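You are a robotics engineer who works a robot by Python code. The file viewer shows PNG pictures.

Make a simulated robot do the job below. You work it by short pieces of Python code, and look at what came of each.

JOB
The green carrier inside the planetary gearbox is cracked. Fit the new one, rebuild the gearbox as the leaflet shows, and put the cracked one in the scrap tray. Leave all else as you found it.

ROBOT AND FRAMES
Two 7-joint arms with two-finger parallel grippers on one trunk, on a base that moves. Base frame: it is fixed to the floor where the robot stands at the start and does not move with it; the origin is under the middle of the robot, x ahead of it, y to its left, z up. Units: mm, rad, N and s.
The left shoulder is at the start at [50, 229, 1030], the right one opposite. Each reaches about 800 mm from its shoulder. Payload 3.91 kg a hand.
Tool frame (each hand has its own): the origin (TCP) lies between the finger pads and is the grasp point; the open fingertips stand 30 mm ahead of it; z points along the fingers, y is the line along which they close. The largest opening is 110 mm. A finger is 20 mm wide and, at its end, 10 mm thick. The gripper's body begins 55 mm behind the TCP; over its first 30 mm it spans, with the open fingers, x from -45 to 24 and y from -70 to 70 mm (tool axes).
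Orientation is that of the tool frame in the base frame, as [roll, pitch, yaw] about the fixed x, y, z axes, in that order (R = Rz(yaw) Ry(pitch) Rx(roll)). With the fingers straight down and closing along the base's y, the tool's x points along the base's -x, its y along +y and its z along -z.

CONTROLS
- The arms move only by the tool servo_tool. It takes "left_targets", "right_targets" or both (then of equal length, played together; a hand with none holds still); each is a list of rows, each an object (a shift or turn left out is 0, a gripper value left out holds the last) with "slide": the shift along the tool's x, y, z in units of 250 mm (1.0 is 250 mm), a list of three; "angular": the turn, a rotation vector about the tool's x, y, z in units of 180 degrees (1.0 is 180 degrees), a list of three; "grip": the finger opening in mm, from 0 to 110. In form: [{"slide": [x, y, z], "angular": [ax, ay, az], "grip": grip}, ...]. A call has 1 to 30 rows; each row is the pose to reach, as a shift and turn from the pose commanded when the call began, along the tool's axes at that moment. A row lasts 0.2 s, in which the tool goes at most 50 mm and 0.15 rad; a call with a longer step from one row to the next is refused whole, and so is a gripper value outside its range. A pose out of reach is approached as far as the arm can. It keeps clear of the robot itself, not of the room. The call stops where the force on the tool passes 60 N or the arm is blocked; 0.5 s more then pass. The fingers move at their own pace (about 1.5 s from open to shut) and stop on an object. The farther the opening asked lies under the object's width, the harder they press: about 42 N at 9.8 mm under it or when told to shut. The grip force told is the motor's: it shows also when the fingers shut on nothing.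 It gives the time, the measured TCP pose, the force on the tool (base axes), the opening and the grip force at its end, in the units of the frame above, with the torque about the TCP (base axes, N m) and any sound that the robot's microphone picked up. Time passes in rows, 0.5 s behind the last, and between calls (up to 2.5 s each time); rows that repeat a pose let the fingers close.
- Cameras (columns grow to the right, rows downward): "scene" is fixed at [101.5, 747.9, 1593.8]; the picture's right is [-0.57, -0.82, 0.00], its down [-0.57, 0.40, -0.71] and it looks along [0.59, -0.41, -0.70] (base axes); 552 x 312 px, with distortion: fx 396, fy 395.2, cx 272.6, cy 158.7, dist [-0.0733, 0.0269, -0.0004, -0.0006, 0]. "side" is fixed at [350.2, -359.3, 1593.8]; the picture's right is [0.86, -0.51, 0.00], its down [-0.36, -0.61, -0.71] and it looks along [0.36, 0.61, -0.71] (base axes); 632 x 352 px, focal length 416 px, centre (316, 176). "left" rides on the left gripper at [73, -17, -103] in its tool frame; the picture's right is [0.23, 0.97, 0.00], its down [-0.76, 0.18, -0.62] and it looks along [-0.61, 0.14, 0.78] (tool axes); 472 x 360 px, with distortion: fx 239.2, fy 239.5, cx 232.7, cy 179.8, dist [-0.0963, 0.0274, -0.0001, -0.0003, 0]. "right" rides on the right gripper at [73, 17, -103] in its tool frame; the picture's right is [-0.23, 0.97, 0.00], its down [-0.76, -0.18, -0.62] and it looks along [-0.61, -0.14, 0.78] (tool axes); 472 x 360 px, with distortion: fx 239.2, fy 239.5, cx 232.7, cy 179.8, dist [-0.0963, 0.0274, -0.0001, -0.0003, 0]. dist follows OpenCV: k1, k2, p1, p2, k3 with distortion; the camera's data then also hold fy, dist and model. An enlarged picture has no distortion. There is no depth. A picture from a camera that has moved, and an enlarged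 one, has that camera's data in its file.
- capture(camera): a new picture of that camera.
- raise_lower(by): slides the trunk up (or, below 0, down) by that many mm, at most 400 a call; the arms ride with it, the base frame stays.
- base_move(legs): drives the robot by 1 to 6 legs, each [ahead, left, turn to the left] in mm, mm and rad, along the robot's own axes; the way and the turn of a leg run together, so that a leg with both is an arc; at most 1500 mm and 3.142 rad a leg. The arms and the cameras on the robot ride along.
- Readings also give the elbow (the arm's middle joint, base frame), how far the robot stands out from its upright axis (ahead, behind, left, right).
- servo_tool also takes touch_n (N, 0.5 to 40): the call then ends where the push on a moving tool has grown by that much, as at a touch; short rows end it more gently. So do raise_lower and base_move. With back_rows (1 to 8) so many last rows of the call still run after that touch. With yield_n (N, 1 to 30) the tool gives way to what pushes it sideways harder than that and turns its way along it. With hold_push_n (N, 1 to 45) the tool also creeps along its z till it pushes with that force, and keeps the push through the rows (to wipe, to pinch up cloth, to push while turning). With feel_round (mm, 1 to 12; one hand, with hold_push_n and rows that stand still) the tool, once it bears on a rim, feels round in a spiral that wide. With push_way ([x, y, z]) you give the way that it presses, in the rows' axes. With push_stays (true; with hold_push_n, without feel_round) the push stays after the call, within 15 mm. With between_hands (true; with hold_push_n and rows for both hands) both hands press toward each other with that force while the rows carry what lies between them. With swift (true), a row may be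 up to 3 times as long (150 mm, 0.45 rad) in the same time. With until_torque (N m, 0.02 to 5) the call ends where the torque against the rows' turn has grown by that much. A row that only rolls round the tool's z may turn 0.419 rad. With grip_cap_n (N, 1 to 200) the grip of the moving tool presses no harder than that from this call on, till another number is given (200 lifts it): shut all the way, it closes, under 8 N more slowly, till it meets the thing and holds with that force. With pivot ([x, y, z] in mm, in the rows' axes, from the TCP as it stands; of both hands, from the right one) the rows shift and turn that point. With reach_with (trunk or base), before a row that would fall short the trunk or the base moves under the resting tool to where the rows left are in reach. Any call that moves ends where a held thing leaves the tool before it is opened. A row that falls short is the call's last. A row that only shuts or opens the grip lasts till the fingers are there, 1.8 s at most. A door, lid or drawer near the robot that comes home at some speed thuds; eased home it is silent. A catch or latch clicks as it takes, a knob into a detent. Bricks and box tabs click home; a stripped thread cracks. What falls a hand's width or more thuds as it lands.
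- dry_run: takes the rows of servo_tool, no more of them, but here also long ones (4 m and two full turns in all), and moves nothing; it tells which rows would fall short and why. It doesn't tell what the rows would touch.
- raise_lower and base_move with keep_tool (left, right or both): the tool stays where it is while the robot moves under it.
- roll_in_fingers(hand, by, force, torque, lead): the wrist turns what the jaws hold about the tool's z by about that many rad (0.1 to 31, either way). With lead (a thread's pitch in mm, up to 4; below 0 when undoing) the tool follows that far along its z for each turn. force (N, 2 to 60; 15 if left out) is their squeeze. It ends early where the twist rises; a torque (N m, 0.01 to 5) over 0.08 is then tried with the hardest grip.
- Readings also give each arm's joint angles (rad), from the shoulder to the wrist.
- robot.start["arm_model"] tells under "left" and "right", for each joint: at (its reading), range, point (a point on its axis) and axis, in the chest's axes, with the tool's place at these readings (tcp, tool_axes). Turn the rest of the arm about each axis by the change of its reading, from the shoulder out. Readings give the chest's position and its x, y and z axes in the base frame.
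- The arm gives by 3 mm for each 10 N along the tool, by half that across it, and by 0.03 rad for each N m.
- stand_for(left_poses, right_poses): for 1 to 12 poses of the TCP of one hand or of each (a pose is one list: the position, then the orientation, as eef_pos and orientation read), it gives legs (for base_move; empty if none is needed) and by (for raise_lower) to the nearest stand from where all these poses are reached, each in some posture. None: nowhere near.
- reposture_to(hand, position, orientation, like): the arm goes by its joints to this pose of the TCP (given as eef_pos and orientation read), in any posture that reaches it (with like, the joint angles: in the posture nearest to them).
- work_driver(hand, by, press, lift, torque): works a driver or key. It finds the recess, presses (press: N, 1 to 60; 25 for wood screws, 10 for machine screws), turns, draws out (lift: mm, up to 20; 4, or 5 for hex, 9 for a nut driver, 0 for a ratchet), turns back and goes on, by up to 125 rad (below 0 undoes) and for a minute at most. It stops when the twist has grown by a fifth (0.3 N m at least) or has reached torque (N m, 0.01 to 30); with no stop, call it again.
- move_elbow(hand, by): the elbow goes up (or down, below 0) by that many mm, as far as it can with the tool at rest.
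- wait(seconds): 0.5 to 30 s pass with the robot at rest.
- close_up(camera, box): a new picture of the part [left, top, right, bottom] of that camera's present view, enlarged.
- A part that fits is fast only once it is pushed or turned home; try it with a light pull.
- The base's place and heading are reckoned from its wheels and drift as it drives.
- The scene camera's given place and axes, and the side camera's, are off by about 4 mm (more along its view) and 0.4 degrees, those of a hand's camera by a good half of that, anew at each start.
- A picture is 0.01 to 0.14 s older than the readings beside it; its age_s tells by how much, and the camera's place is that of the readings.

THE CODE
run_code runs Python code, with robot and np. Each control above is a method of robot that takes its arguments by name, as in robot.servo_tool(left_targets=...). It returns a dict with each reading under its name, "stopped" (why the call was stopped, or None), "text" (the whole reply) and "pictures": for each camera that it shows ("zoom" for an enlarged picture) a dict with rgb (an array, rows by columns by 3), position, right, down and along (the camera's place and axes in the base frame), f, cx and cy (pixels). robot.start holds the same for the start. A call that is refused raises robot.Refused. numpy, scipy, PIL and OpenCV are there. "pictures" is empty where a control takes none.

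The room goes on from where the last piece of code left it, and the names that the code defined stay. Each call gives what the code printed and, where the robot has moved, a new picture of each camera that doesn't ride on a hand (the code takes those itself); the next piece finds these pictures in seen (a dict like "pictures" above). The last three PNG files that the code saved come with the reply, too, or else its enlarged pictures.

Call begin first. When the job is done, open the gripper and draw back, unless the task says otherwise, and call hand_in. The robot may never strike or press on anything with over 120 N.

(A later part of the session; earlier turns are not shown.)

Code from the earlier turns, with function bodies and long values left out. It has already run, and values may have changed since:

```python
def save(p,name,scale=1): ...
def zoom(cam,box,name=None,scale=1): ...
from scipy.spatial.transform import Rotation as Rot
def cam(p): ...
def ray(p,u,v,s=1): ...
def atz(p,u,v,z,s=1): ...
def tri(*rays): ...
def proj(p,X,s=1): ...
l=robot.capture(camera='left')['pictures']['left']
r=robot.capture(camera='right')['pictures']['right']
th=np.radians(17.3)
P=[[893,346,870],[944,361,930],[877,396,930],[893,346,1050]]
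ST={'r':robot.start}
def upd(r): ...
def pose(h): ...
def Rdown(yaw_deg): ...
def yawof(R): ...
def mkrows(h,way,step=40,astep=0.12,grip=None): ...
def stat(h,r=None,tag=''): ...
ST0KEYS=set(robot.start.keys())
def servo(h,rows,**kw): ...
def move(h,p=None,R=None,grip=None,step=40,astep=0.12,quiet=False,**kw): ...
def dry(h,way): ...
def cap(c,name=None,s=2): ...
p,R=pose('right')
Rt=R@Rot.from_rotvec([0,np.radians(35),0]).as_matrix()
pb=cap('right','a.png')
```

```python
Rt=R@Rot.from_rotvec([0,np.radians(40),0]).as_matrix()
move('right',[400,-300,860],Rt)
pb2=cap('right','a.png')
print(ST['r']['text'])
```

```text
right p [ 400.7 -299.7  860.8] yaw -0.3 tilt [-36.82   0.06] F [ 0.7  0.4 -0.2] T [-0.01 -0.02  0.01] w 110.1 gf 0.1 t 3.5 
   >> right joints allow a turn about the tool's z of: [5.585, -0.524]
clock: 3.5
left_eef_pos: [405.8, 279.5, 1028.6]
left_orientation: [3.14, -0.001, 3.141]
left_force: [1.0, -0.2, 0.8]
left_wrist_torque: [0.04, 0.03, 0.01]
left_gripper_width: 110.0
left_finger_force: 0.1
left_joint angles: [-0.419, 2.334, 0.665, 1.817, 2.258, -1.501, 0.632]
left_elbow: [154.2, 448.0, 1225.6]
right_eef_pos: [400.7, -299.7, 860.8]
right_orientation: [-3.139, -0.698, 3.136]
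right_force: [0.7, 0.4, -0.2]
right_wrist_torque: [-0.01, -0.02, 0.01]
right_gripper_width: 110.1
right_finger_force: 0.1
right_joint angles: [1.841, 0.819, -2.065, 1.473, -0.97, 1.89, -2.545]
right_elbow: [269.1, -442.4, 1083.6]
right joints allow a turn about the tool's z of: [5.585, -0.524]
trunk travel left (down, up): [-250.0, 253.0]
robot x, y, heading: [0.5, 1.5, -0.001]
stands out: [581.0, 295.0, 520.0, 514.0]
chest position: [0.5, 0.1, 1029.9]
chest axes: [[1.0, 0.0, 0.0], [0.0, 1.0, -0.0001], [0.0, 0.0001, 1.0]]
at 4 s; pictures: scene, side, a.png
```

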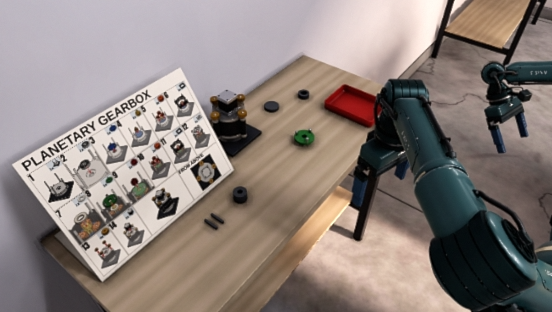

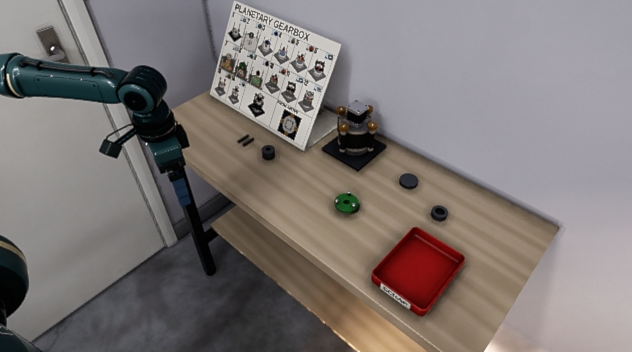

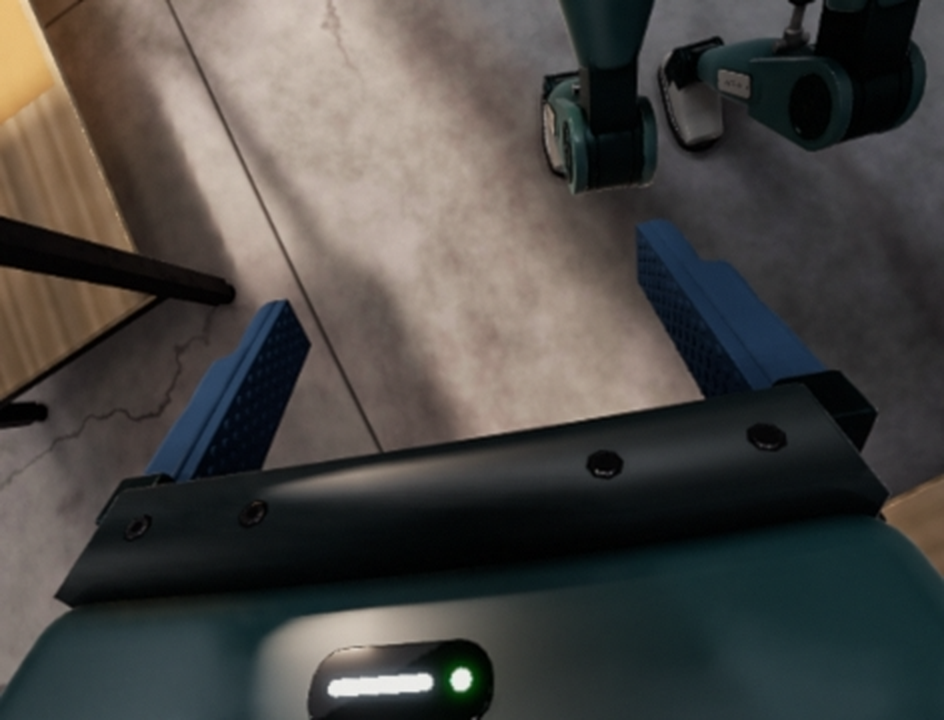

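```python
print('kneeR',tri(ray(pb,470,210,2),ray(pb2,612,188,2)))
print('kneeL',tri(ray(pb,670,168,2),ray(pb2,875,135,2)))
print('toeL',tri(ray(pb,592,152,2),ray(pb2,698,150,2)),atz(pb,592,152,0,2))
TH=np.radians(17.3)
U=np.array([np.cos(TH),np.sin(TH),0]);V=np.array([-np.sin(TH),np.cos(TH),0])
def uv(p): p=np.array(p,float); return np.array([p@U,p@V,p[2]])
def xy(u,v,z): return U*u+V*v+np.array([0,0,z])
D1=seen['side'];S1=seen['scene']
print('shelf corner',uv(tri(ray(l,707,196,2),ray(D1,210,228))[0]))
print('shelf corner R',uv(tri(ray(l,185,230,2),ray(r,428,262,2))[0]))
print('leg L foot',uv(atz(D1,211,276,0)),'leg R foot',uv(atz(S1,357,240,0)))
for q in [(200,163),(300,245),(425,349)]: print('front edge',uv(atz(D1,*q,815)))
for q in [(225,305),(290,237),(350,168)]: print('front edge',uv(atz(S1,*q,815)))
z=zoom('side',[500,190,600,250],'a.png')
z=zoom('scene',[400,0,500,80],'b.png')
z=zoom('scene',[0,200,130,312],'c.png')
```

```text
kneeR (array([ 214.45, -154.79,  399.02]), [2.17, 2.17])
kneeL (array([226.3 , 130.95, 436.95]), [3.51, 3.51])
toeL (array([ 43.43, 114.45,   6.55]), [1.65, 1.65]) [ 39.66 115.39   0.  ]
shelf corner [733.89 595.2  226.22]
shelf corner R [ 731.36 -447.32  234.07]
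leg L foot [645.99 548.74   0.  ] leg R foot [ 659.02 -409.01   -0.  ]
front edge [631.15 344.51 815.  ]
front edge [617.4  -46.04 815.  ]
front edge [ 603.18 -382.37  815.  ]
front edge [620.44 456.41 815.  ]
front edge [614.3  238.74 815.  ]
front edge [617.36 -45.61 815.  ]
at 4 s; pictures: a.png, b.png, c.png
```

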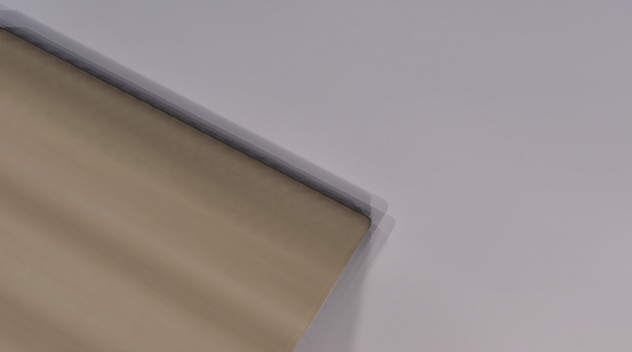

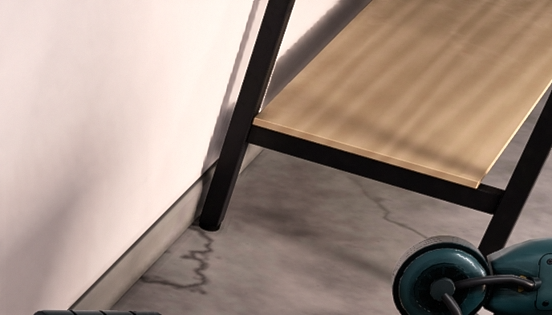

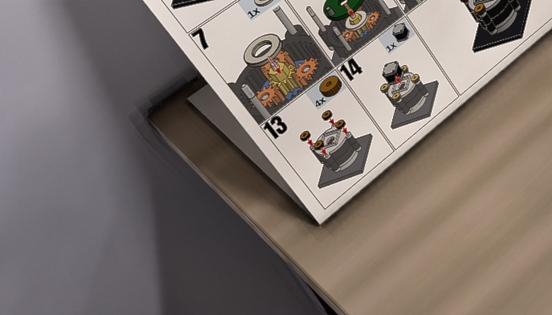

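```python
for q in [(115,310),(190,228),(262,152)]: print('skirting foot',uv(atz(z if False else robot.close_up(camera='scene',box=[400,0,500,80])['pictures']['zoom'],*q,0)))
zz=zoom('side',[90,60,230,230],'a.png',2)
zz=zoom('scene',[470,50,552,160],'b.png',2)
zz=zoom('scene',[335,70,445,215],'c.png',2)
```

```text
skirting foot [ 1040.59 -1882.11     0.  ]
skirting foot [ 1046.04 -2272.05     0.  ]
skirting foot [ 1047.47 -2694.83     0.  ]
at 4 s; pictures: a.png, b.png, c.png
```

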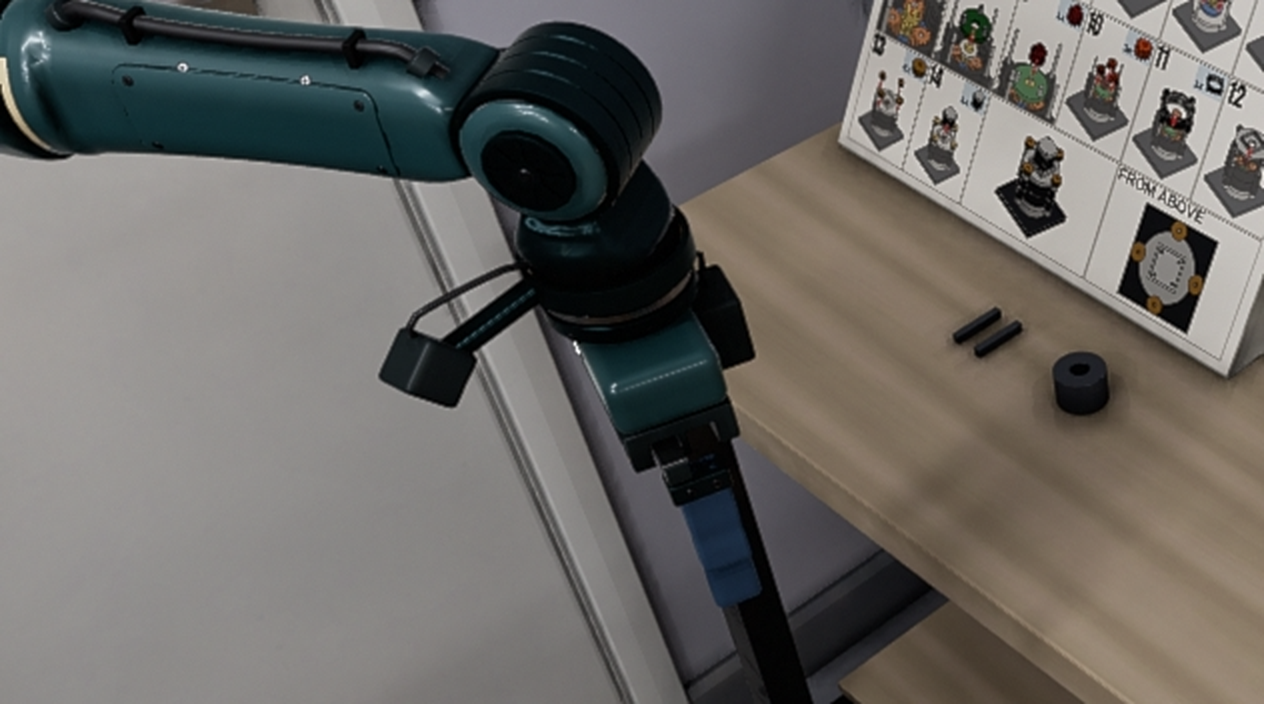

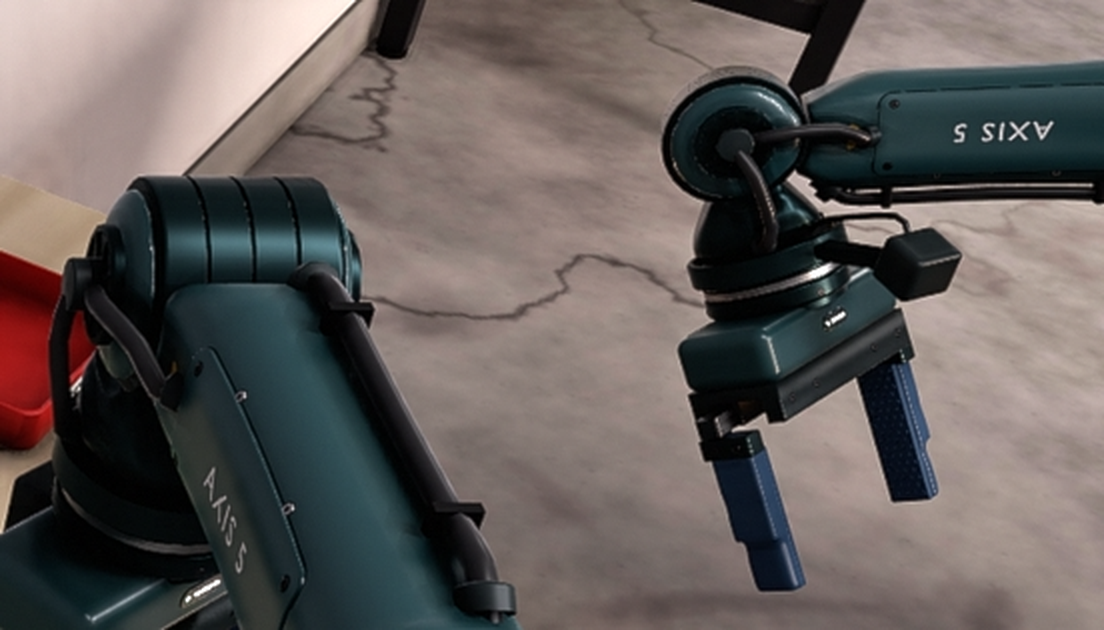

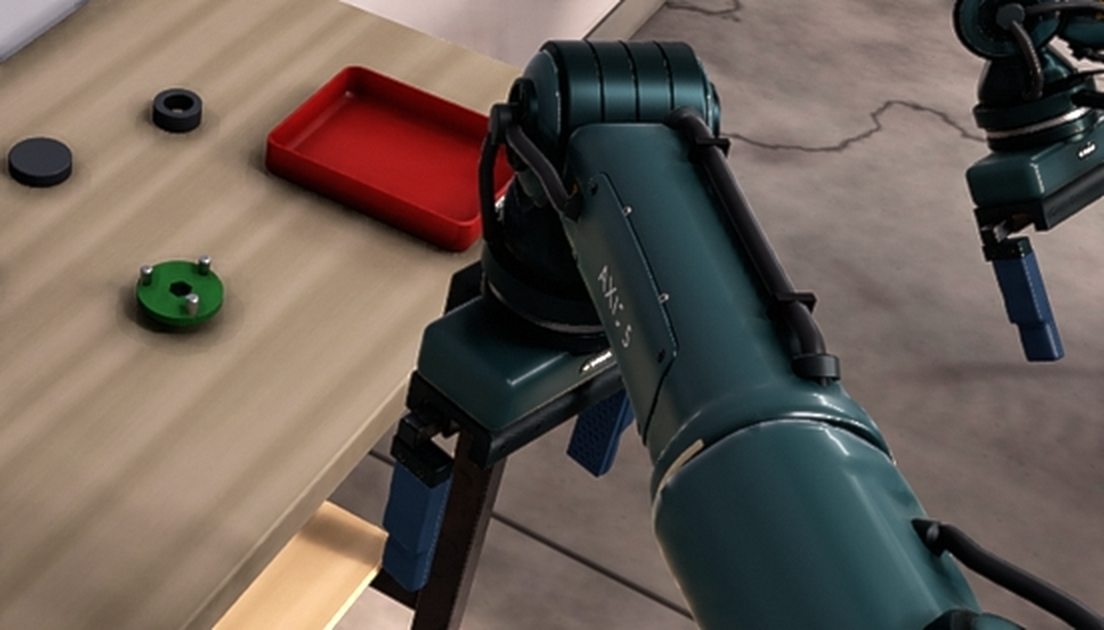

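```python
move('right',[380,-260,1030],Rdown(0))
r=upd(robot.raise_lower(by=60)); 
r=upd(robot.base_move(legs=[[0,0,float(TH)],[330,-30,0]]))
print(r['text'])
```

```text
right p [ 379.9 -259.2 1030.1] yaw 0.1 tilt [ 0.17 -0.15] F [-0.2  0.2 -0.3] T [-0.02  0.    0.03] w 110.1 gf 0.0 t 5.2 
   >> right joints allow a turn about the tool's z of: [5.411, -0.873]
clock: 9.9
left_eef_pos: [639.5, 456.4, 1088.0]
left_orientation: [-3.141, 0.001, -2.848]
left_force: [0.7, -0.4, -0.6]
left_wrist_torque: [0.0, -0.02, 0.02]
left_gripper_width: 110.0
left_finger_force: 0.0
left_joint angles: [-0.421, 2.332, 0.667, 1.817, 2.258, -1.503, 0.634]
left_elbow: [350.8, 539.0, 1286.4]
right_eef_pos: [770.6, -67.6, 1090.0]
right_orientation: [-3.139, 0.0, -2.845]
right_force: [0.7, 0.3, 0.6]
right_wrist_torque: [0.01, 0.0, 0.01]
right_gripper_width: 110.1
right_finger_force: 0.1
right_joint angles: [2.316, 1.002, -1.847, 1.922, -1.08, 1.778, -2.229]
right_elbow: [645.3, -333.1, 1209.1]
trunk travel left (down, up): [-309.0, 194.0]
robot x, y, heading: [327.2, 70.0, 0.295]
stands out: [454.0, 295.0, 520.0, 547.0]
chest position: [330.3, 71.7, 1089.2]
chest axes: [[0.957, 0.29, -0.0004], [-0.29, 0.957, 0.0], [0.0004, 0.0001, 1.0]]
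at 10 s; pictures: scene, side
```

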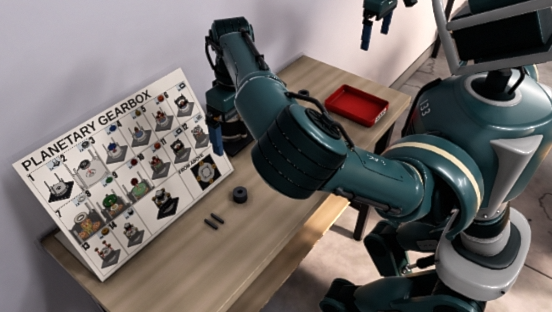

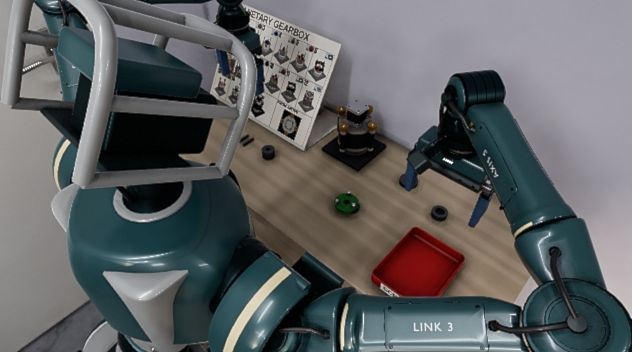

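```python
r=upd(robot.base_move(legs=[[110,50,0]],touch_n=10))
print(r['text'])
```

```text
clock: 15.0
left_eef_pos: [712.6, 520.2, 1088.5]
left_orientation: [-3.141, 0.001, -2.849]
left_force: [0.2, 1.3, -0.3]
left_wrist_torque: [-0.02, 0.0, 0.0]
left_gripper_width: 110.0
left_finger_force: 0.1
left_joint angles: [-0.421, 2.332, 0.667, 1.817, 2.258, -1.503, 0.632]
left_elbow: [421.7, 606.4, 1286.2]
right_eef_pos: [843.0, -3.9, 1090.5]
right_orientation: [-3.139, 0.0, -2.845]
right_force: [-0.5, -1.0, -0.7]
right_wrist_torque: [-0.01, -0.01, -0.01]
right_gripper_width: 110.1
right_finger_force: 0.1
right_joint angles: [2.316, 1.004, -1.847, 1.922, -1.08, 1.778, -2.229]
right_elbow: [723.7, -267.4, 1207.9]
trunk travel left (down, up): [-309.0, 194.0]
robot x, y, heading: [406.6, 137.7, 0.292]
stands out: [454.0, 295.0, 520.0, 547.0]
chest position: [403.8, 133.3, 1088.7]
chest axes: [[0.9571, 0.2898, 0.0], [-0.2898, 0.9571, 0.0], [0.0, 0.0, 1.0]]
stops so far: 1
stopped in leg 1: the robot was blocked (the scanner: something stands in the base's way); the commanded pose is now the measured one
at 15 s; pictures: scene, side
```

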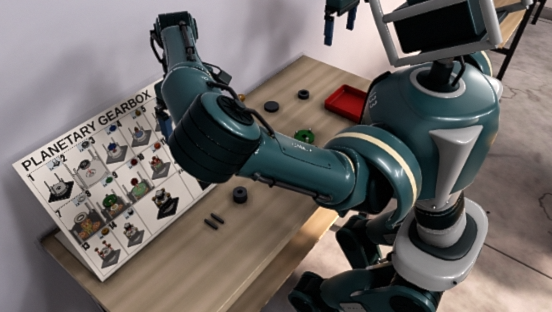

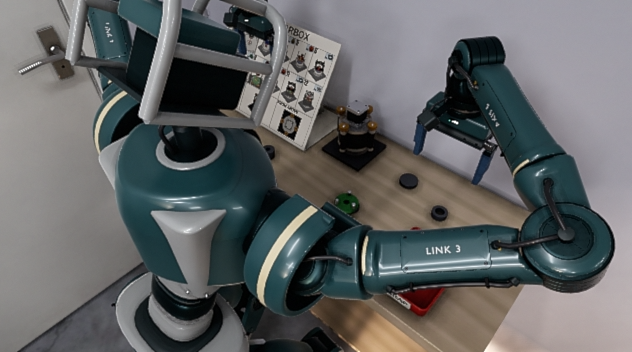

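```python
YT=17.3
def stat(h,r=None,tag=''):
    s=ST['r']; p,R=pose(h)
    print(tag,h,'uvz',uv(p),'yaw %.1f'%(yawof(R)-YT),'tilt',np.degrees(uv(R[:,2])[:2]),'F',uv(s[h+'_force']),'T',uv(s[h+'_wrist_torque']),'w',s[h+'_gripper_width'],'gf',s[h+'_finger_force'],'t',s['clock'], ('STOP:'+str(r['stopped'])) if r and r['stopped'] else '')
    if r:
        for ln in r['text'].split('\n'):
            k=ln.split(':')[0]
            if k not in ST0KEYS and 'joints allow' not in k and 'stops so far' not in k: print('   >>',ln)
def RD(y=0): return Rdown(YT+y)
move('left',xy(835,50,1080),RD(0))
move('left',xy(930,50,1060),RD(0))
L1=cap('left','a.png')
print(ST['r']['left_joint angles'],uv(ST['r']['left_elbow']))
```

```text
left uvz [ 835.08  117.69 1082.1 ] yaw -0.0 tilt [0.11 0.03] F [ 0.69  0.2  -0.9 ] T [0.03 0.03 0.02] w 110.0 gf 0.1 t 16.7 
   >> left hand out of reach, approached as far as the arm can: row 5 (row 5: joint 1, 2 at its end (1 is at the shoulder); short by 29.0 mm and 0.0 rad)
 left uvz [ 836.58  118.48 1081.9 ] yaw -0.1 tilt [0.11 0.03] F [ 0.1  -0.35  0.  ] T [ 0.    0.01 -0.02] w 110.0 gf 0.1 t 17.4 
   >> left hand out of reach, approached as far as the arm can: row 1 (row 1: joint 1, 2 at its end (1 is at the shoulder); short by 38.0 mm and 0.0 rad)
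[-1.129, 2.56, 1.604, 1.763, 1.99, -1.763, 1.237] [ 722.55  387.25 1206.8 ]
at 17 s; pictures: scene, side, a.png
```

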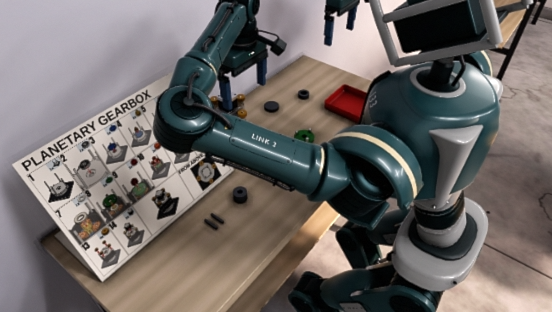

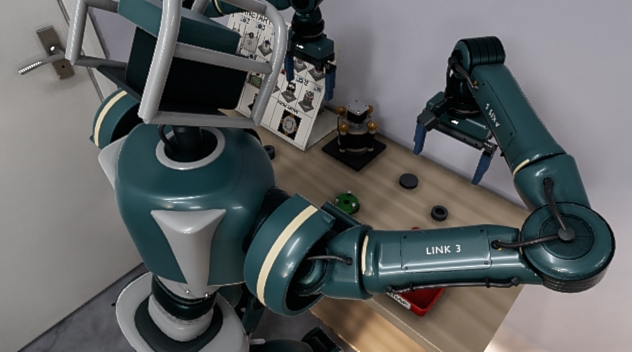

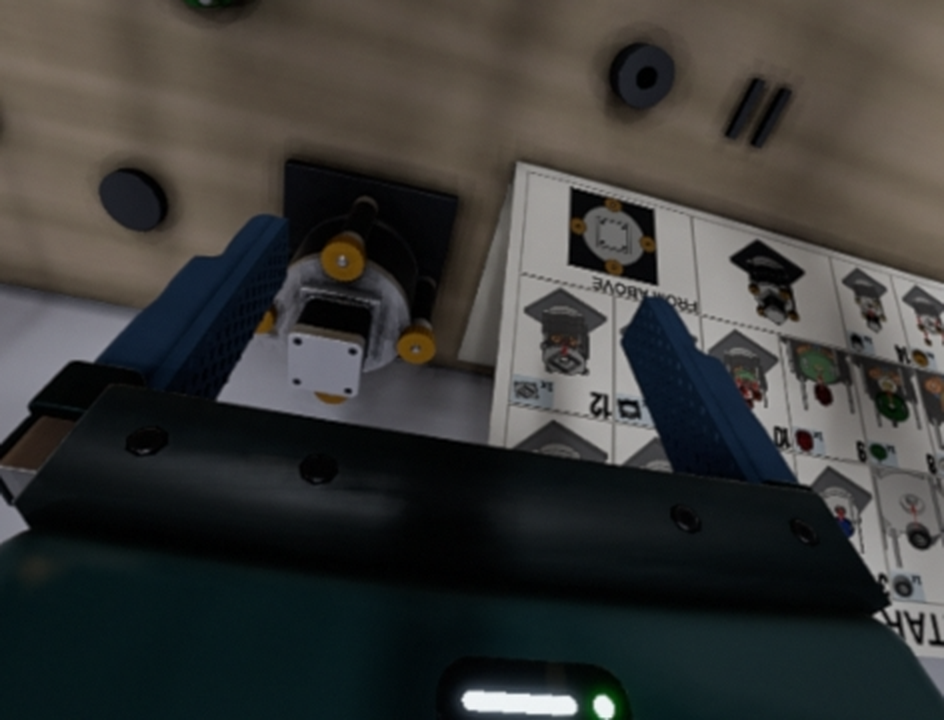

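```python
from scipy.optimize import least_squares
AM=robot.start['arm_model']
def fk(h,q,chest=None):
    m=AM[h]; R=np.eye(3); t=np.zeros(3); pts=[]
    for i in range(7):
        a=np.array(m['axis'][i]);a=a/np.linalg.norm(a);p=np.array(m['point'][i])
        pts.append(R@p+t)
        Ri=Rot.from_rotvec(a*(q[i]-m['at'][i])).as_matrix()
        t=t+R@(p-Ri@p); R=R@Ri
    P=R@np.array(m['tcp'])+t; RT=R@np.array(m['tool_axes']).T
    c=np.array(ST['r']['chest position']) if chest is None else chest; C=np.array(ST['r']['chest axes']).T
    return c+C@P, C@RT, [c+C@x for x in pts]
for h in ['left','right']:
    P,Rr,pts=fk(h,ST['r'][h+'_joint angles']); print(P-pose(h)[0],np.abs(Rr-pose(h)[1]).max())
def ik(h,p,R,q0,w=0.0,chest=None):
    rg=np.array(AM[h]['range']);mid=rg.mean(1);hw=(rg[:,1]-rg[:,0])/2
    def f(q):
        P,Rr,_=fk(h,q,chest)
        return np.concatenate([P-p,200*Rot.from_matrix(R.T@Rr).as_rotvec(),0.3*(q-q0)+w*((q-mid)/hw)**3])
    s=least_squares(f,np.clip(q0,rg[:,0]+1e-3,rg[:,1]-1e-3),bounds=(rg[:,0],rg[:,1]))
    return s.x,np.linalg.norm(s.fun[:6])
rng=np.random.default_rng(0)
rg=np.array(AM['left']['range'])
for tgt in [xy(955,65,930)]:
    sols=[]
    for k in range(25):
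        q,e=ik('left',tgt,RD(0),rng.uniform(rg[:,0],rg[:,1]),w=1)
        if e<1: print(q,uv(fk('left',q)[2][3]),'margin',np.min(np.minimum(q-rg[:,0],rg[:,1]-q)).round(2))
```

```text
[-0.12 -0.44 -0.42] 0.0027291572054641278
[ 0.42 -0.25 -0.58] 0.0014794470439896642
[ 1.71  0.3  -1.68  1.31 -1.43  1.53 -2.14] [ 777.83  307.78 1128.27] margin 0.47
[ 1.79  0.29 -1.82  1.31 -1.32  1.45 -2.15] [ 774.94  303.76 1151.19] margin 0.56
[ 1.62  0.31 -1.55  1.31  1.61 -1.62  1.01] [ 779.63  308.88 1105.09] margin 0.39
[ 1.55  0.3  -1.43  1.31  1.51 -1.69  1.01] [ 780.33  307.36 1085.24] margin 0.32
[ 1.52  0.3  -1.39  1.31  1.48 -1.72  1.01] [ 780.39  306.36 1078.63] margin 0.29
[ 1.53  0.3  -1.4   1.31  1.49 -1.71  1.01] [ 780.38  306.56 1079.81] margin 0.3
[ 1.69  0.3  -1.66  1.31 -1.45  1.55 -2.13] [ 778.22  308.16 1124.3 ] margin 0.46
at 17 s; pictures: none, as the robot has not moved
```

```python
for q in [(30,325),(100,283),(165,247)]: print('door foot',uv(atz(D1,*q,0)))
for q in [(180,236),(215,212)]: print('skirting foot',uv(atz(D1,*q,0)))
print('handle',uv(tri(ray(D1,55,52),ray(seen['side'],55,52))[0]) if False else '')
pA=xy(700,380,1150)
qa,e=ik('left',pA,RD(0),np.array(ST['r']['left_joint angles']),w=1);print(qa,e)
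qb,e=ik('left',pA,RD(0),np.array([2.0,0.9,-1.54,1.76,1.99,-1.76,1.24]),w=1);print(qb,e)
for s in np.linspace(0,1,9):
    P,Rr,pts=fk('left',qa+(qb-qa)*s); print(uv(P),uv(pts[3]),Rr[:,2])
```

```text
door foot [ 23.44 905.52   0.  ]
door foot [304.07 876.05   0.  ]
door foot [598.65 829.58   0.  ]
skirting foot [682.13 831.05   0.  ]
skirting foot [885.97 826.11   0.  ]
handle 
[ 0.38  2.15  0.16  2.    2.32 -1.81  0.46] 0.0053207130611622015
[ 2.97  1.3  -2.25  2.    2.17 -2.01  0.74] 28.537540239742285
[ 700.  380. 1150.] [ 435.02  495.59 1257.03] [ 0.  0. -1.]
[ 681.79  410.06 1135.72] [ 406.06  515.29 1208.4 ] [ 0.09 -0.12 -0.99]
[ 676.97  420.44 1114.85] [ 401.8   530.44 1158.78] [ 0.15 -0.24 -0.96]
[ 684.65  414.31 1097.42] [ 418.81  540.8  1118.98] [ 0.18 -0.33 -0.93]
[ 698.95  397.53 1089.52] [ 449.3   546.44 1096.95] [ 0.17 -0.38 -0.91]
[ 713.18  377.44 1092.22] [ 482.98  547.71 1096.15] [ 0.13 -0.37 -0.92]
[ 722.74  361.37 1103.39] [ 509.33  545.19 1115.02] [ 0.09 -0.29 -0.95]
[ 725.39  355.22 1120.48] [ 519.79  539.53 1147.54] [ 0.05 -0.17 -0.98]
[ 719.49  362.43 1141.73] [ 509.43  531.35 1184.6 ] [ 0.03 -0.02 -1.  ]
at 17 s; pictures: none, as the robot has not moved
```

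```python
pA=xy(820,430,1190)
move('left',xy(820,200,1150),RD(0))
move('left',pA,RD(0))
qa=np.array(ST['r']['left_joint angles']);print(qa)
qb,e=ik('left',pA,RD(0),np.array([2.0,0.9,-1.54,1.76,1.99,-1.76,1.24]),w=1);print(qb,e)
for s in np.linspace(0,1,7):
    P,Rr,pts=fk('left',qa+(qb-qa)*s); print(uv(P),uv(pts[3]),Rr[:,2])
```

```text
left uvz [ 817.05  199.03 1149.7 ] yaw 0.6 tilt [-0.17 -0.67] F [0.18 0.26 0.  ] T [-0.01  0.   -0.01] w 110.0 gf 0.1 t 18.4 
 left uvz [ 819.17  427.44 1190.4 ] yaw -0.3 tilt [0.   0.44] F [-0.34 -0.42 -0.7 ] T [ 0.01  0.01 -0.03] w 110.0 gf 0.1 t 20.2 
[-0.22  2.23  0.55  1.43  2.2  -1.87  0.22]
[ 2.74  1.03 -2.27  1.42  2.05 -2.01  0.3 ] 0.022602513025701747
[ 818.52  427.38 1190.31] [ 539.23  473.96 1280.5 ] [-0.    0.01 -1.  ]
[ 747.71  526.06 1168.5 ] [ 461.04  513.49 1229.61] [ 0.13 -0.13 -0.98]
[ 727.29  553.92 1102.99] [ 442.82  538.32 1154.91] [ 0.23 -0.32 -0.92]
[ 761.83  522.42 1057.49] [ 480.83  546.91 1103.36] [ 0.22 -0.47 -0.85]
[ 809.8   466.49 1063.74] [ 540.99  540.25 1106.21] [ 0.12 -0.48 -0.87]
[ 834.79  426.72 1113.18] [ 578.06  521.21 1163.31] [ 0.03 -0.3  -0.95]
[ 820.01  429.99 1189.99] [ 558.83  493.23 1244.86] [ 0.  0. -1.]
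at 20 s; pictures: scene, side
```

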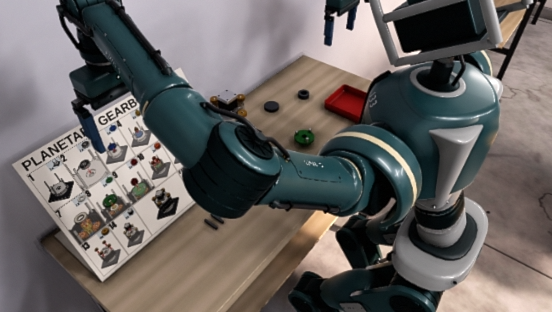

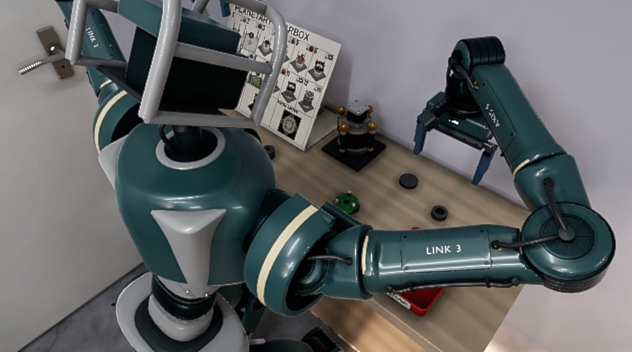

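```python
pB=xy(780,330,1080)
qb,e=ik('left',pB,RD(0),np.array([2.3,0.9,-1.8,1.76,1.99,-1.76,0.8]),w=1);print(qb,e)
for s in np.linspace(0,1,7):
    P,Rr,pts=fk('left',qa+(qb-qa)*s); print(uv(P),uv(pts[3]),Rr[:,2])
def eul(R): return list(map(float,Rot.from_matrix(R).as_euler('xyz')))
try:
    r=upd(robot.reposture_to(hand='left',position=list(map(float,pB)),orientation=eul(RD(0)),like=list(map(float,qb))))
    stat('left',r); print(ST['r']['left_joint angles'])
except robot.Refused as ex: print('refused',ex)
```

```text
[ 2.21  1.24 -1.69  2.    1.98 -1.92  0.82] 0.006586392543299733
[ 818.52  427.38 1190.31] [ 539.23  473.96 1280.5 ] [-0.    0.01 -1.  ]
[ 757.3   494.42 1167.34] [ 471.04  507.38 1241.88] [ 0.07 -0.06 -1.  ]
[ 728.8   511.49 1115.43] [ 441.94  531.22 1181.51] [ 0.12 -0.19 -0.97]
[ 737.03  483.28 1069.39] [ 455.08  544.27 1126.04] [ 0.13 -0.3  -0.94]
[ 761.32  427.58 1051.04] [ 497.88  546.43 1098.77] [ 0.09 -0.33 -0.94]
[ 778.56  368.89 1058.77] [ 546.97  538.63 1111.23] [ 0.03 -0.23 -0.97]
[ 780.  330. 1080.] [ 577.02  522.51 1159.57] [-0. -0. -1.]
 left uvz [ 779.83  329.71 1079.  ] yaw -0.0 tilt [ 0.23 -0.15] F [ 0.69  0.2  -0.6 ] T [-0.02  0.03  0.03] w 110.0 gf 0.1 t 25.4 
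[2.244, 1.239, -1.73, 2.002, 1.977, -1.906, 0.822]
at 25 s; pictures: scene, side
```

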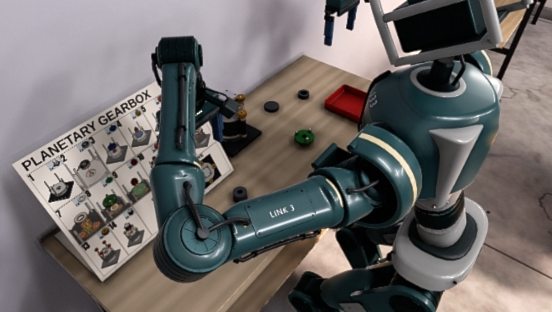

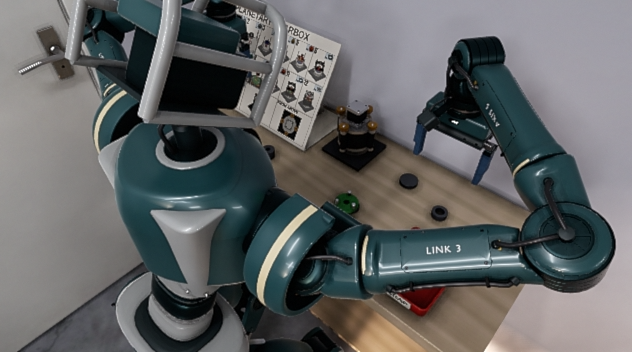

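```python
move('left',xy(820,50,1060),RD(0))
LA=cap('left')
move('left',xy(940,50,1050),RD(0))
print(ST['r']['left_joint angles'],uv(ST['r']['left_elbow']))
LB=cap('left','a.png')
def zoomat(c,X,half,name=None,s=2,ref=None):
    ref=ref or cap(c)
    q=proj(ref,np.array(X,float))[0]; H,W=ref['rgb'].shape[:2]
    hw=half; hh=half*H/W
    x0=min(max(q[0]-hw,0),W-2*hw); y0=min(max(q[1]-hh,0),H-2*hh)
    return zoom(c,[float(x0),float(y0),float(x0+2*hw),float(y0+2*hh)],name,s)
ZB=zoomat('left',xy(955,65,930),100,'b.png',2,LB)
```

```text
left uvz [ 817.74   52.29 1057.6 ] yaw 0.1 tilt [-0.    0.32] F [0.02 0.41 0.4 ] T [-0.04  0.02 -0.01] w 110.0 gf 0.0 t 27.5 
 left uvz [ 942.35   48.15 1055.7 ] yaw 0.1 tilt [-0.29 -0.21] F [-1.04  0.01  0.7 ] T [-0.01  0.    0.  ] w 110.0 gf 0.1 t 28.7 
[1.993, 0.227, -1.742, 1.208, 1.986, -1.651, 0.969] [ 760.07  283.08 1212.1 ]
at 29 s; pictures: scene, side, a.png, b.png
```

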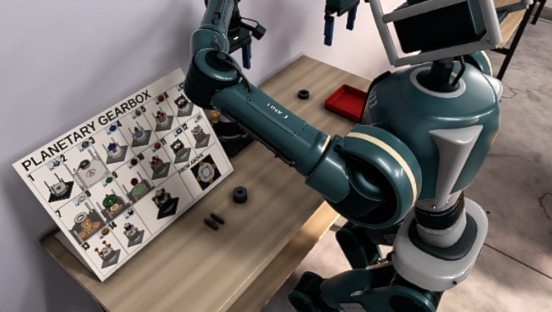

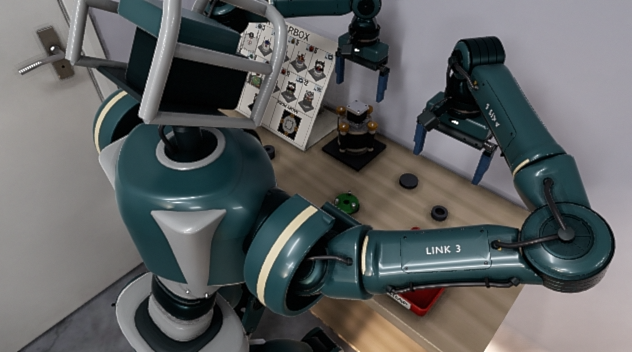

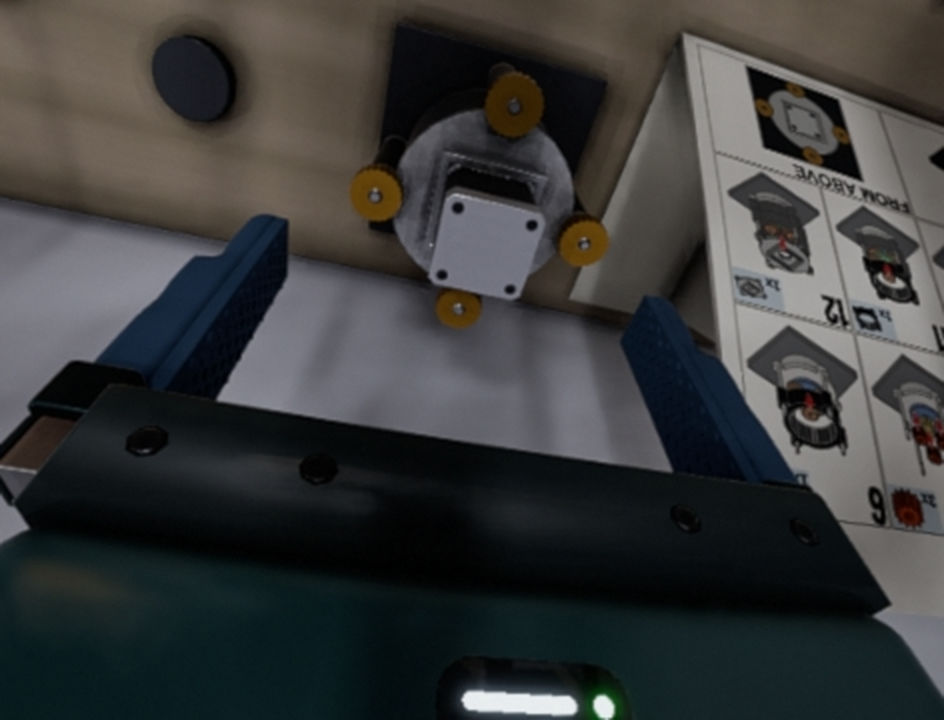

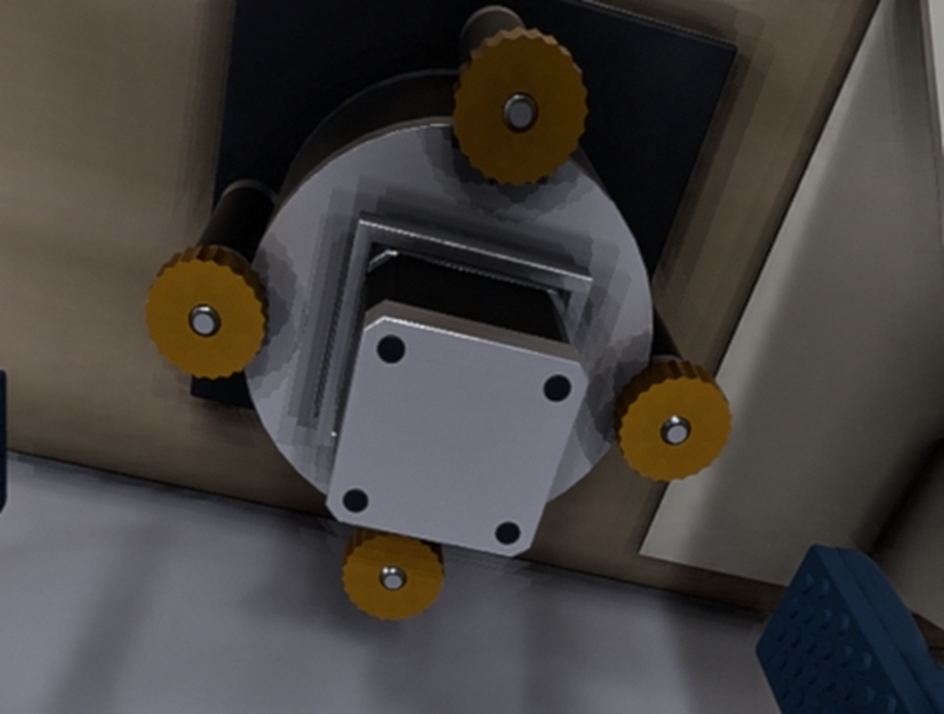

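```python
def go(h,p=None,R=None,grip=None,tol=0.35,n=3,quiet=False,step=40,astep=0.12,**kw):
    p0,R0=pose(h)
    p=p0 if p is None else np.array(p,float); R=R0 if R is None else R
    for it in range(8):
        rows=mkrows(h,[(p,R)],step,astep,grip)
        if len(rows)<=28: rows=rows+[rows[-1]]*2; r=servo(h,rows,**kw); break
        r=servo(h,rows[:30],**kw)
        if r['stopped']: break
    if not r['stopped'] and 'out of reach' not in r['text']:
        for it in range(n):
            P,Rr=pose(h)
            if np.linalg.norm(P-p)<tol and np.linalg.norm(Rot.from_matrix(Rr.T@R).as_rotvec())<0.004: break
            rows=mkrows(h,[(p,R)],step,astep,grip); r=servo(h,rows+[rows[-1]],**kw)
            if r['stopped']: break
    if not quiet or r['stopped'] or 'out of reach' in r['text']: stat(h,r)
    return r
VIEWS=[]
def view(h,X,half=80):
    ref=cap(h); z=zoomat(h,X,half,None,ref=ref); z['pose']=pose(h); z['hand']=h
    return z
for (u,v,z,y) in [(940,50,1050,0),(920,10,1030,0),(960,45,1030,45),(955,55,1030,90),(945,70,1090,90),(940,50,1050,-45),(950,40,1060,-90),(880,65,1090,0)]:
    go('left',xy(u,v,z),RD(y))
    VIEWS.append(view('left',xy(955,65,950),100))
def sheet(ps,name,cols=2,s=1):
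    ims=[np.asarray(p['rgb'] if isinstance(p,dict) else p).astype(np.uint8) for p in ps]
    H=max(i.shape[0] for i in ims);W=max(i.shape[1] for i in ims)
    rows=(len(ims)+cols-1)//cols; out=np.zeros((rows*H,cols*W,3),np.uint8)
    for k,i in enumerate(ims): out[(k//cols)*H:(k//cols)*H+i.shape[0],(k%cols)*W:(k%cols)*W+i.shape[1]]=i
    save({'rgb':out},name,s)
sheet(VIEWS,'a.png',3)
```

```text
left uvz [ 938.69   49.18 1049.5 ] yaw 0.0 tilt [-0.4   0.15] F [-0.96  0.61 -0.8 ] T [ 0.03 -0.02  0.  ] w 110.0 gf 0.0 t 31.2 
 left uvz [ 920.25   10.83 1030.5 ] yaw 0.1 tilt [-0.4   0.21] F [-0.43 -0.7  -0.2 ] T [ 0.01 -0.   -0.01] w 110.0 gf 0.0 t 33.9 
 left uvz [ 960.37   47.14 1029.1 ] yaw 44.9 tilt [-0.31 -0.1 ] F [-1.13  1.08 -0.4 ] T [0.02 0.04 0.  ] w 110.0 gf 0.1 t 37.3 
 left uvz [ 953.95   53.44 1030.2 ] yaw 89.8 tilt [ 0.03 -0.11] F [-0.43  0.97  0.  ] T [-0.    0.02 -0.02] w 110.0 gf 0.0 t 40.9 
 left uvz [ 945.86   72.19 1090.3 ] yaw 90.2 tilt [ 0.21 -0.23] F [-0.64  0.3  -0.6 ] T [-0.02 -0.02  0.03] w 110.0 gf 0.1 t 43.6 
 left uvz [ 940.83   49.67 1048.8 ] yaw -45.1 tilt [ 0.22 -0.35] F [-0.63 -0.01  0.5 ] T [-0.01 -0.02  0.01] w 110.0 gf 0.1 t 49.7 
 left uvz [ 951.52   38.59 1060.4 ] yaw -89.9 tilt [-0.32 -0.17] F [-0.08 -0.92  0.1 ] T [-0.01 -0.05  0.  ] w 110.0 gf 0.0 t 53.5 
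 left uvz [ 879.89   65.19 1090.5 ] yaw -0.1 tilt [0.12 0.38] F [ 0.3  -0.72  0.6 ] T [0.06 0.01 0.  ] w 110.0 gf 0.1 t 58.3
at 58 s; pictures: scene, side, a.png
```

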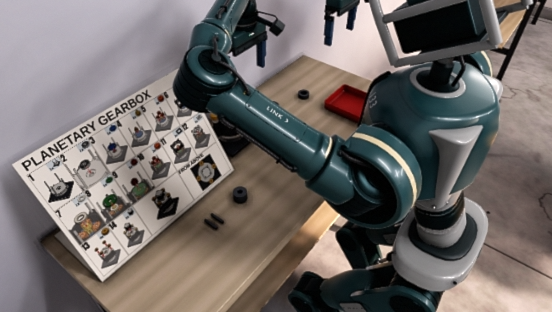

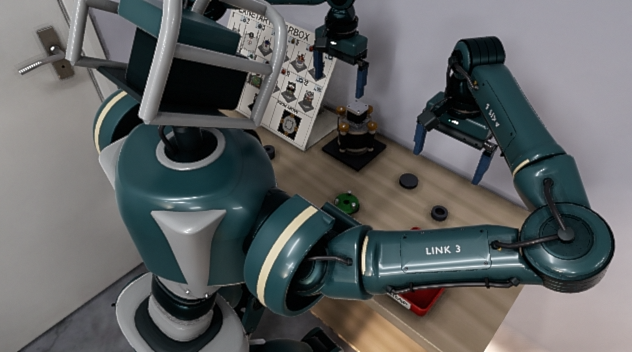

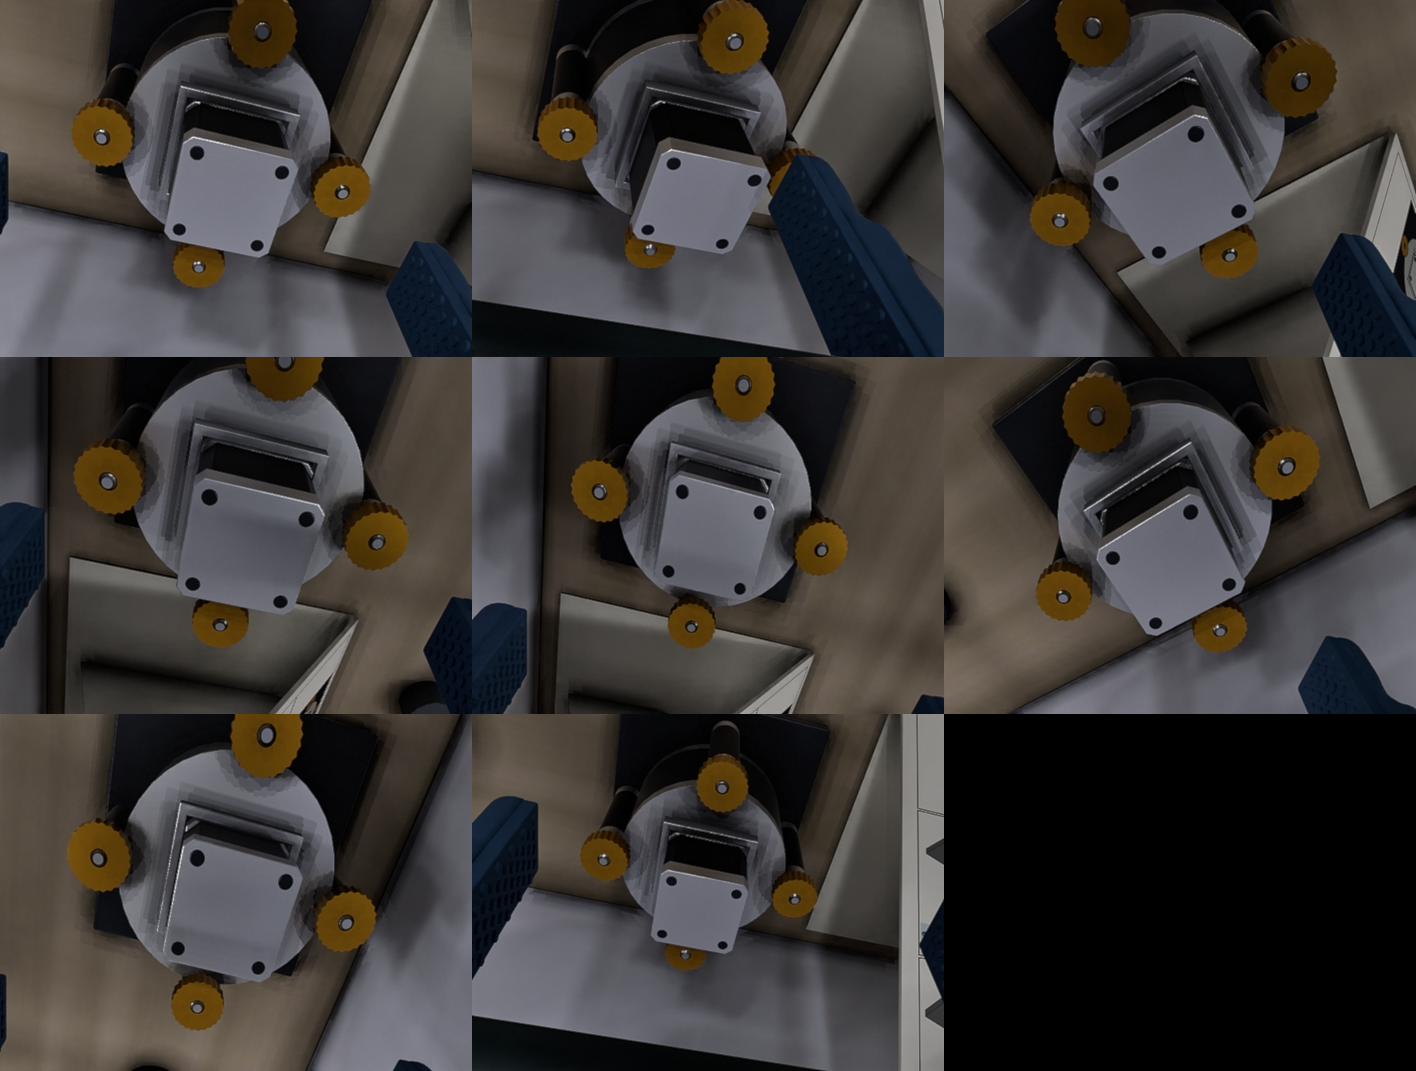

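```python
from scipy import ndimage as ndi
W_,H_=VIEWS[0]['rgb'].shape[1],VIEWS[0]['rgb'].shape[0]
# order: dots m1(-u,-v) m2(-u,+v) m3(+u,+v) m4(+u,-v); studs B(-u) A(+v) D(+u) C(-v)
man=[[(197,152),(282,171),(257,245),(179,229),(263,32),(342,192),(198,267),(101,137)],
[(673,163),(754,180),(722,243),(648,229),(735,42),None,(650,250),(567,135)],
[(1196,133),(1238,211),(1159,251),(1111,183),(1301,82),(1230,256),(1060,220),(1093,28)],
[(306,519),(280,601),(193,583),(209,497),(377,542),(220,625),(108,481),None],
[(760,512),(740,588),(668,571),(682,492),(822,550),(691,627),(599,492),(743,384)],
[(1113,557),(1190,512),(1229,584),(1155,623),(1096,415),(1287,467),(1220,631),(1062,597)],
[(178,948),(197,858),(286,881),(258,967),(98,858),(267,735),(346,923),(197,1007)],
[(671,881),(736,894),(722,945),(662,933),(722,788),(795,899),(685,954),(603,860)]]
def blob(im,q,r,dark=True):
    g=im.astype(float).mean(2) if dark else im[...,2].astype(float)
    for it in range(3):
        yy,xx=np.mgrid[:g.shape[0],:g.shape[1]]; m=(xx-q[0])**2+(yy-q[1])**2<=r*r
        v=g[m]; lo,hi=np.percentile(v,5),np.percentile(v,95)
        w=np.clip(((hi-g) if dark else (g-lo))/(hi-lo)*2-0.5,0,1)*m
        q=((w*xx).sum()/w.sum(),(w*yy).sum()/w.sum())
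    return np.array(q)
OBS=[]
for k,vw in enumerate(VIEWS):
    for j,q in enumerate(man[k]):
        if q is None: continue
        q=np.array(q,float)-[(k%3)*W_,(k//3)*H_]
        if j<4: q=blob(vw['rgb'],q,11)
        OBS.append((k,j,q))
def corr(p,d):
    P,R=p['pose']; c=dict(p)
    dR=R@Rot.from_rotvec(d[3:6]).as_matrix()@R.T
    c['position']=np.array(p['position'])+R@d[:3]
    for k in ['right','down','along']: c[k]=dR@np.array(p[k])
    return c
X0=np.array([tri(*[ray(VIEWS[k],*q) for k,jj,q in OBS if jj==j])[0] for j in range(8)])
def res(x,per=True):
    d=x[:6];X=x[6:30].reshape(8,3);e=x[30:].reshape(-1,6);out=[]
    cs=[corr(v,d+e[k]) for k,v in enumerate(VIEWS)]
    for k,j,q in OBS: out+=list((proj(cs[k],X[j])[0]-q)/(0.4 if j<4 else 0.8))
    out+=list(d[:3]/2.5)+list(d[3:]/0.005)+list((e[:,:3]/0.5).ravel())+list((e[:,3:]/0.002).ravel())
    return np.array(out)
s=least_squares(res,np.concatenate([np.zeros(6),X0.ravel(),np.zeros(6*len(VIEWS))]),x_scale='jac')
print(s.x[:3],np.degrees(s.x[3:6]),s.cost)
XG=s.x[6:30].reshape(8,3)
for a,b in zip(XG,X0): print(uv(a),uv(b))
e=s.x[30:].reshape(-1,6);print(np.c_[e[:,:3],np.degrees(e[:,3:])])
print(np.sqrt(np.diag(np.linalg.inv(s.jac.T@s.jac)))[:12])
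CAL={'left':s.x[:6].copy(),'right':np.zeros(6)}
```

```text
[-0.2  -1.18 -0.12] [ 0.04  0.28 -0.09] 126.27931944327771
[938.44  44.11 966.77] [938.32  44.5  969.87]
[938.59  75.78 966.65] [938.48  75.73 969.81]
[970.35  75.57 967.16] [969.71  75.41 970.89]
[970.18  43.88 967.29] [969.52  44.21 970.98]
[901.07  60.19 932.74] [901.65  60.37 936.72]
[954.72 113.24 932.09] [954.31 112.42 936.4 ]
[1007.55   59.59  932.07] [1006.19   59.61  936.46]
[954.11   6.57 932.4 ] [954.06   7.6  936.  ]
[[-0.34 -0.57  0.18  0.06 -0.06  0.06]
 [ 0.39 -0.28  0.12  0.06  0.04 -0.01]
 [ 0.21  0.31 -0.21  0.02  0.03 -0.06]
 [ 0.19 -0.73 -0.51  0.1  -0.04  0.06]
 [-0.64  0.59 -0.49 -0.13 -0.17  0.02]
 [ 0.09 -0.65 -0.01  0.09  0.03  0.02]
 [ 0.16  0.74 -0.48 -0.11 -0.02 -0.06]
 [-0.06  0.54  1.39 -0.09  0.23 -0.04]]
[0.73 0.56 2.5  0.   0.   0.   0.29 0.29 2.83 0.31 0.33 2.83]
at 58 s; pictures: none, as the robot has not moved
```

```python
def RO(roll,yaw=0): return Rot.from_rotvec([0,0,np.radians(yaw)]).as_matrix()@Rot.from_rotvec(U*np.radians(roll)).as_matrix()@RD(0)
print(uv(RO(75)[:,2]))
q,e=ik('right',xy(920,-120,960),RO(75),np.array(ST['r']['right_joint angles']),w=1);print(q,e,uv(fk('right',q)[2][3]))
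dry('right',[(xy(850,-200,1050),RO(45)),(xy(920,-120,960),RO(75))])
```

```text
[ 0.    0.97 -0.26]
[ 0.74  0.67 -0.53  1.57 -1.08  1.28 -2.67] 0.006830199102089352 [ 653.74 -407.17  915.56]
every row is in reach
at 58 s; pictures: scene, side
```

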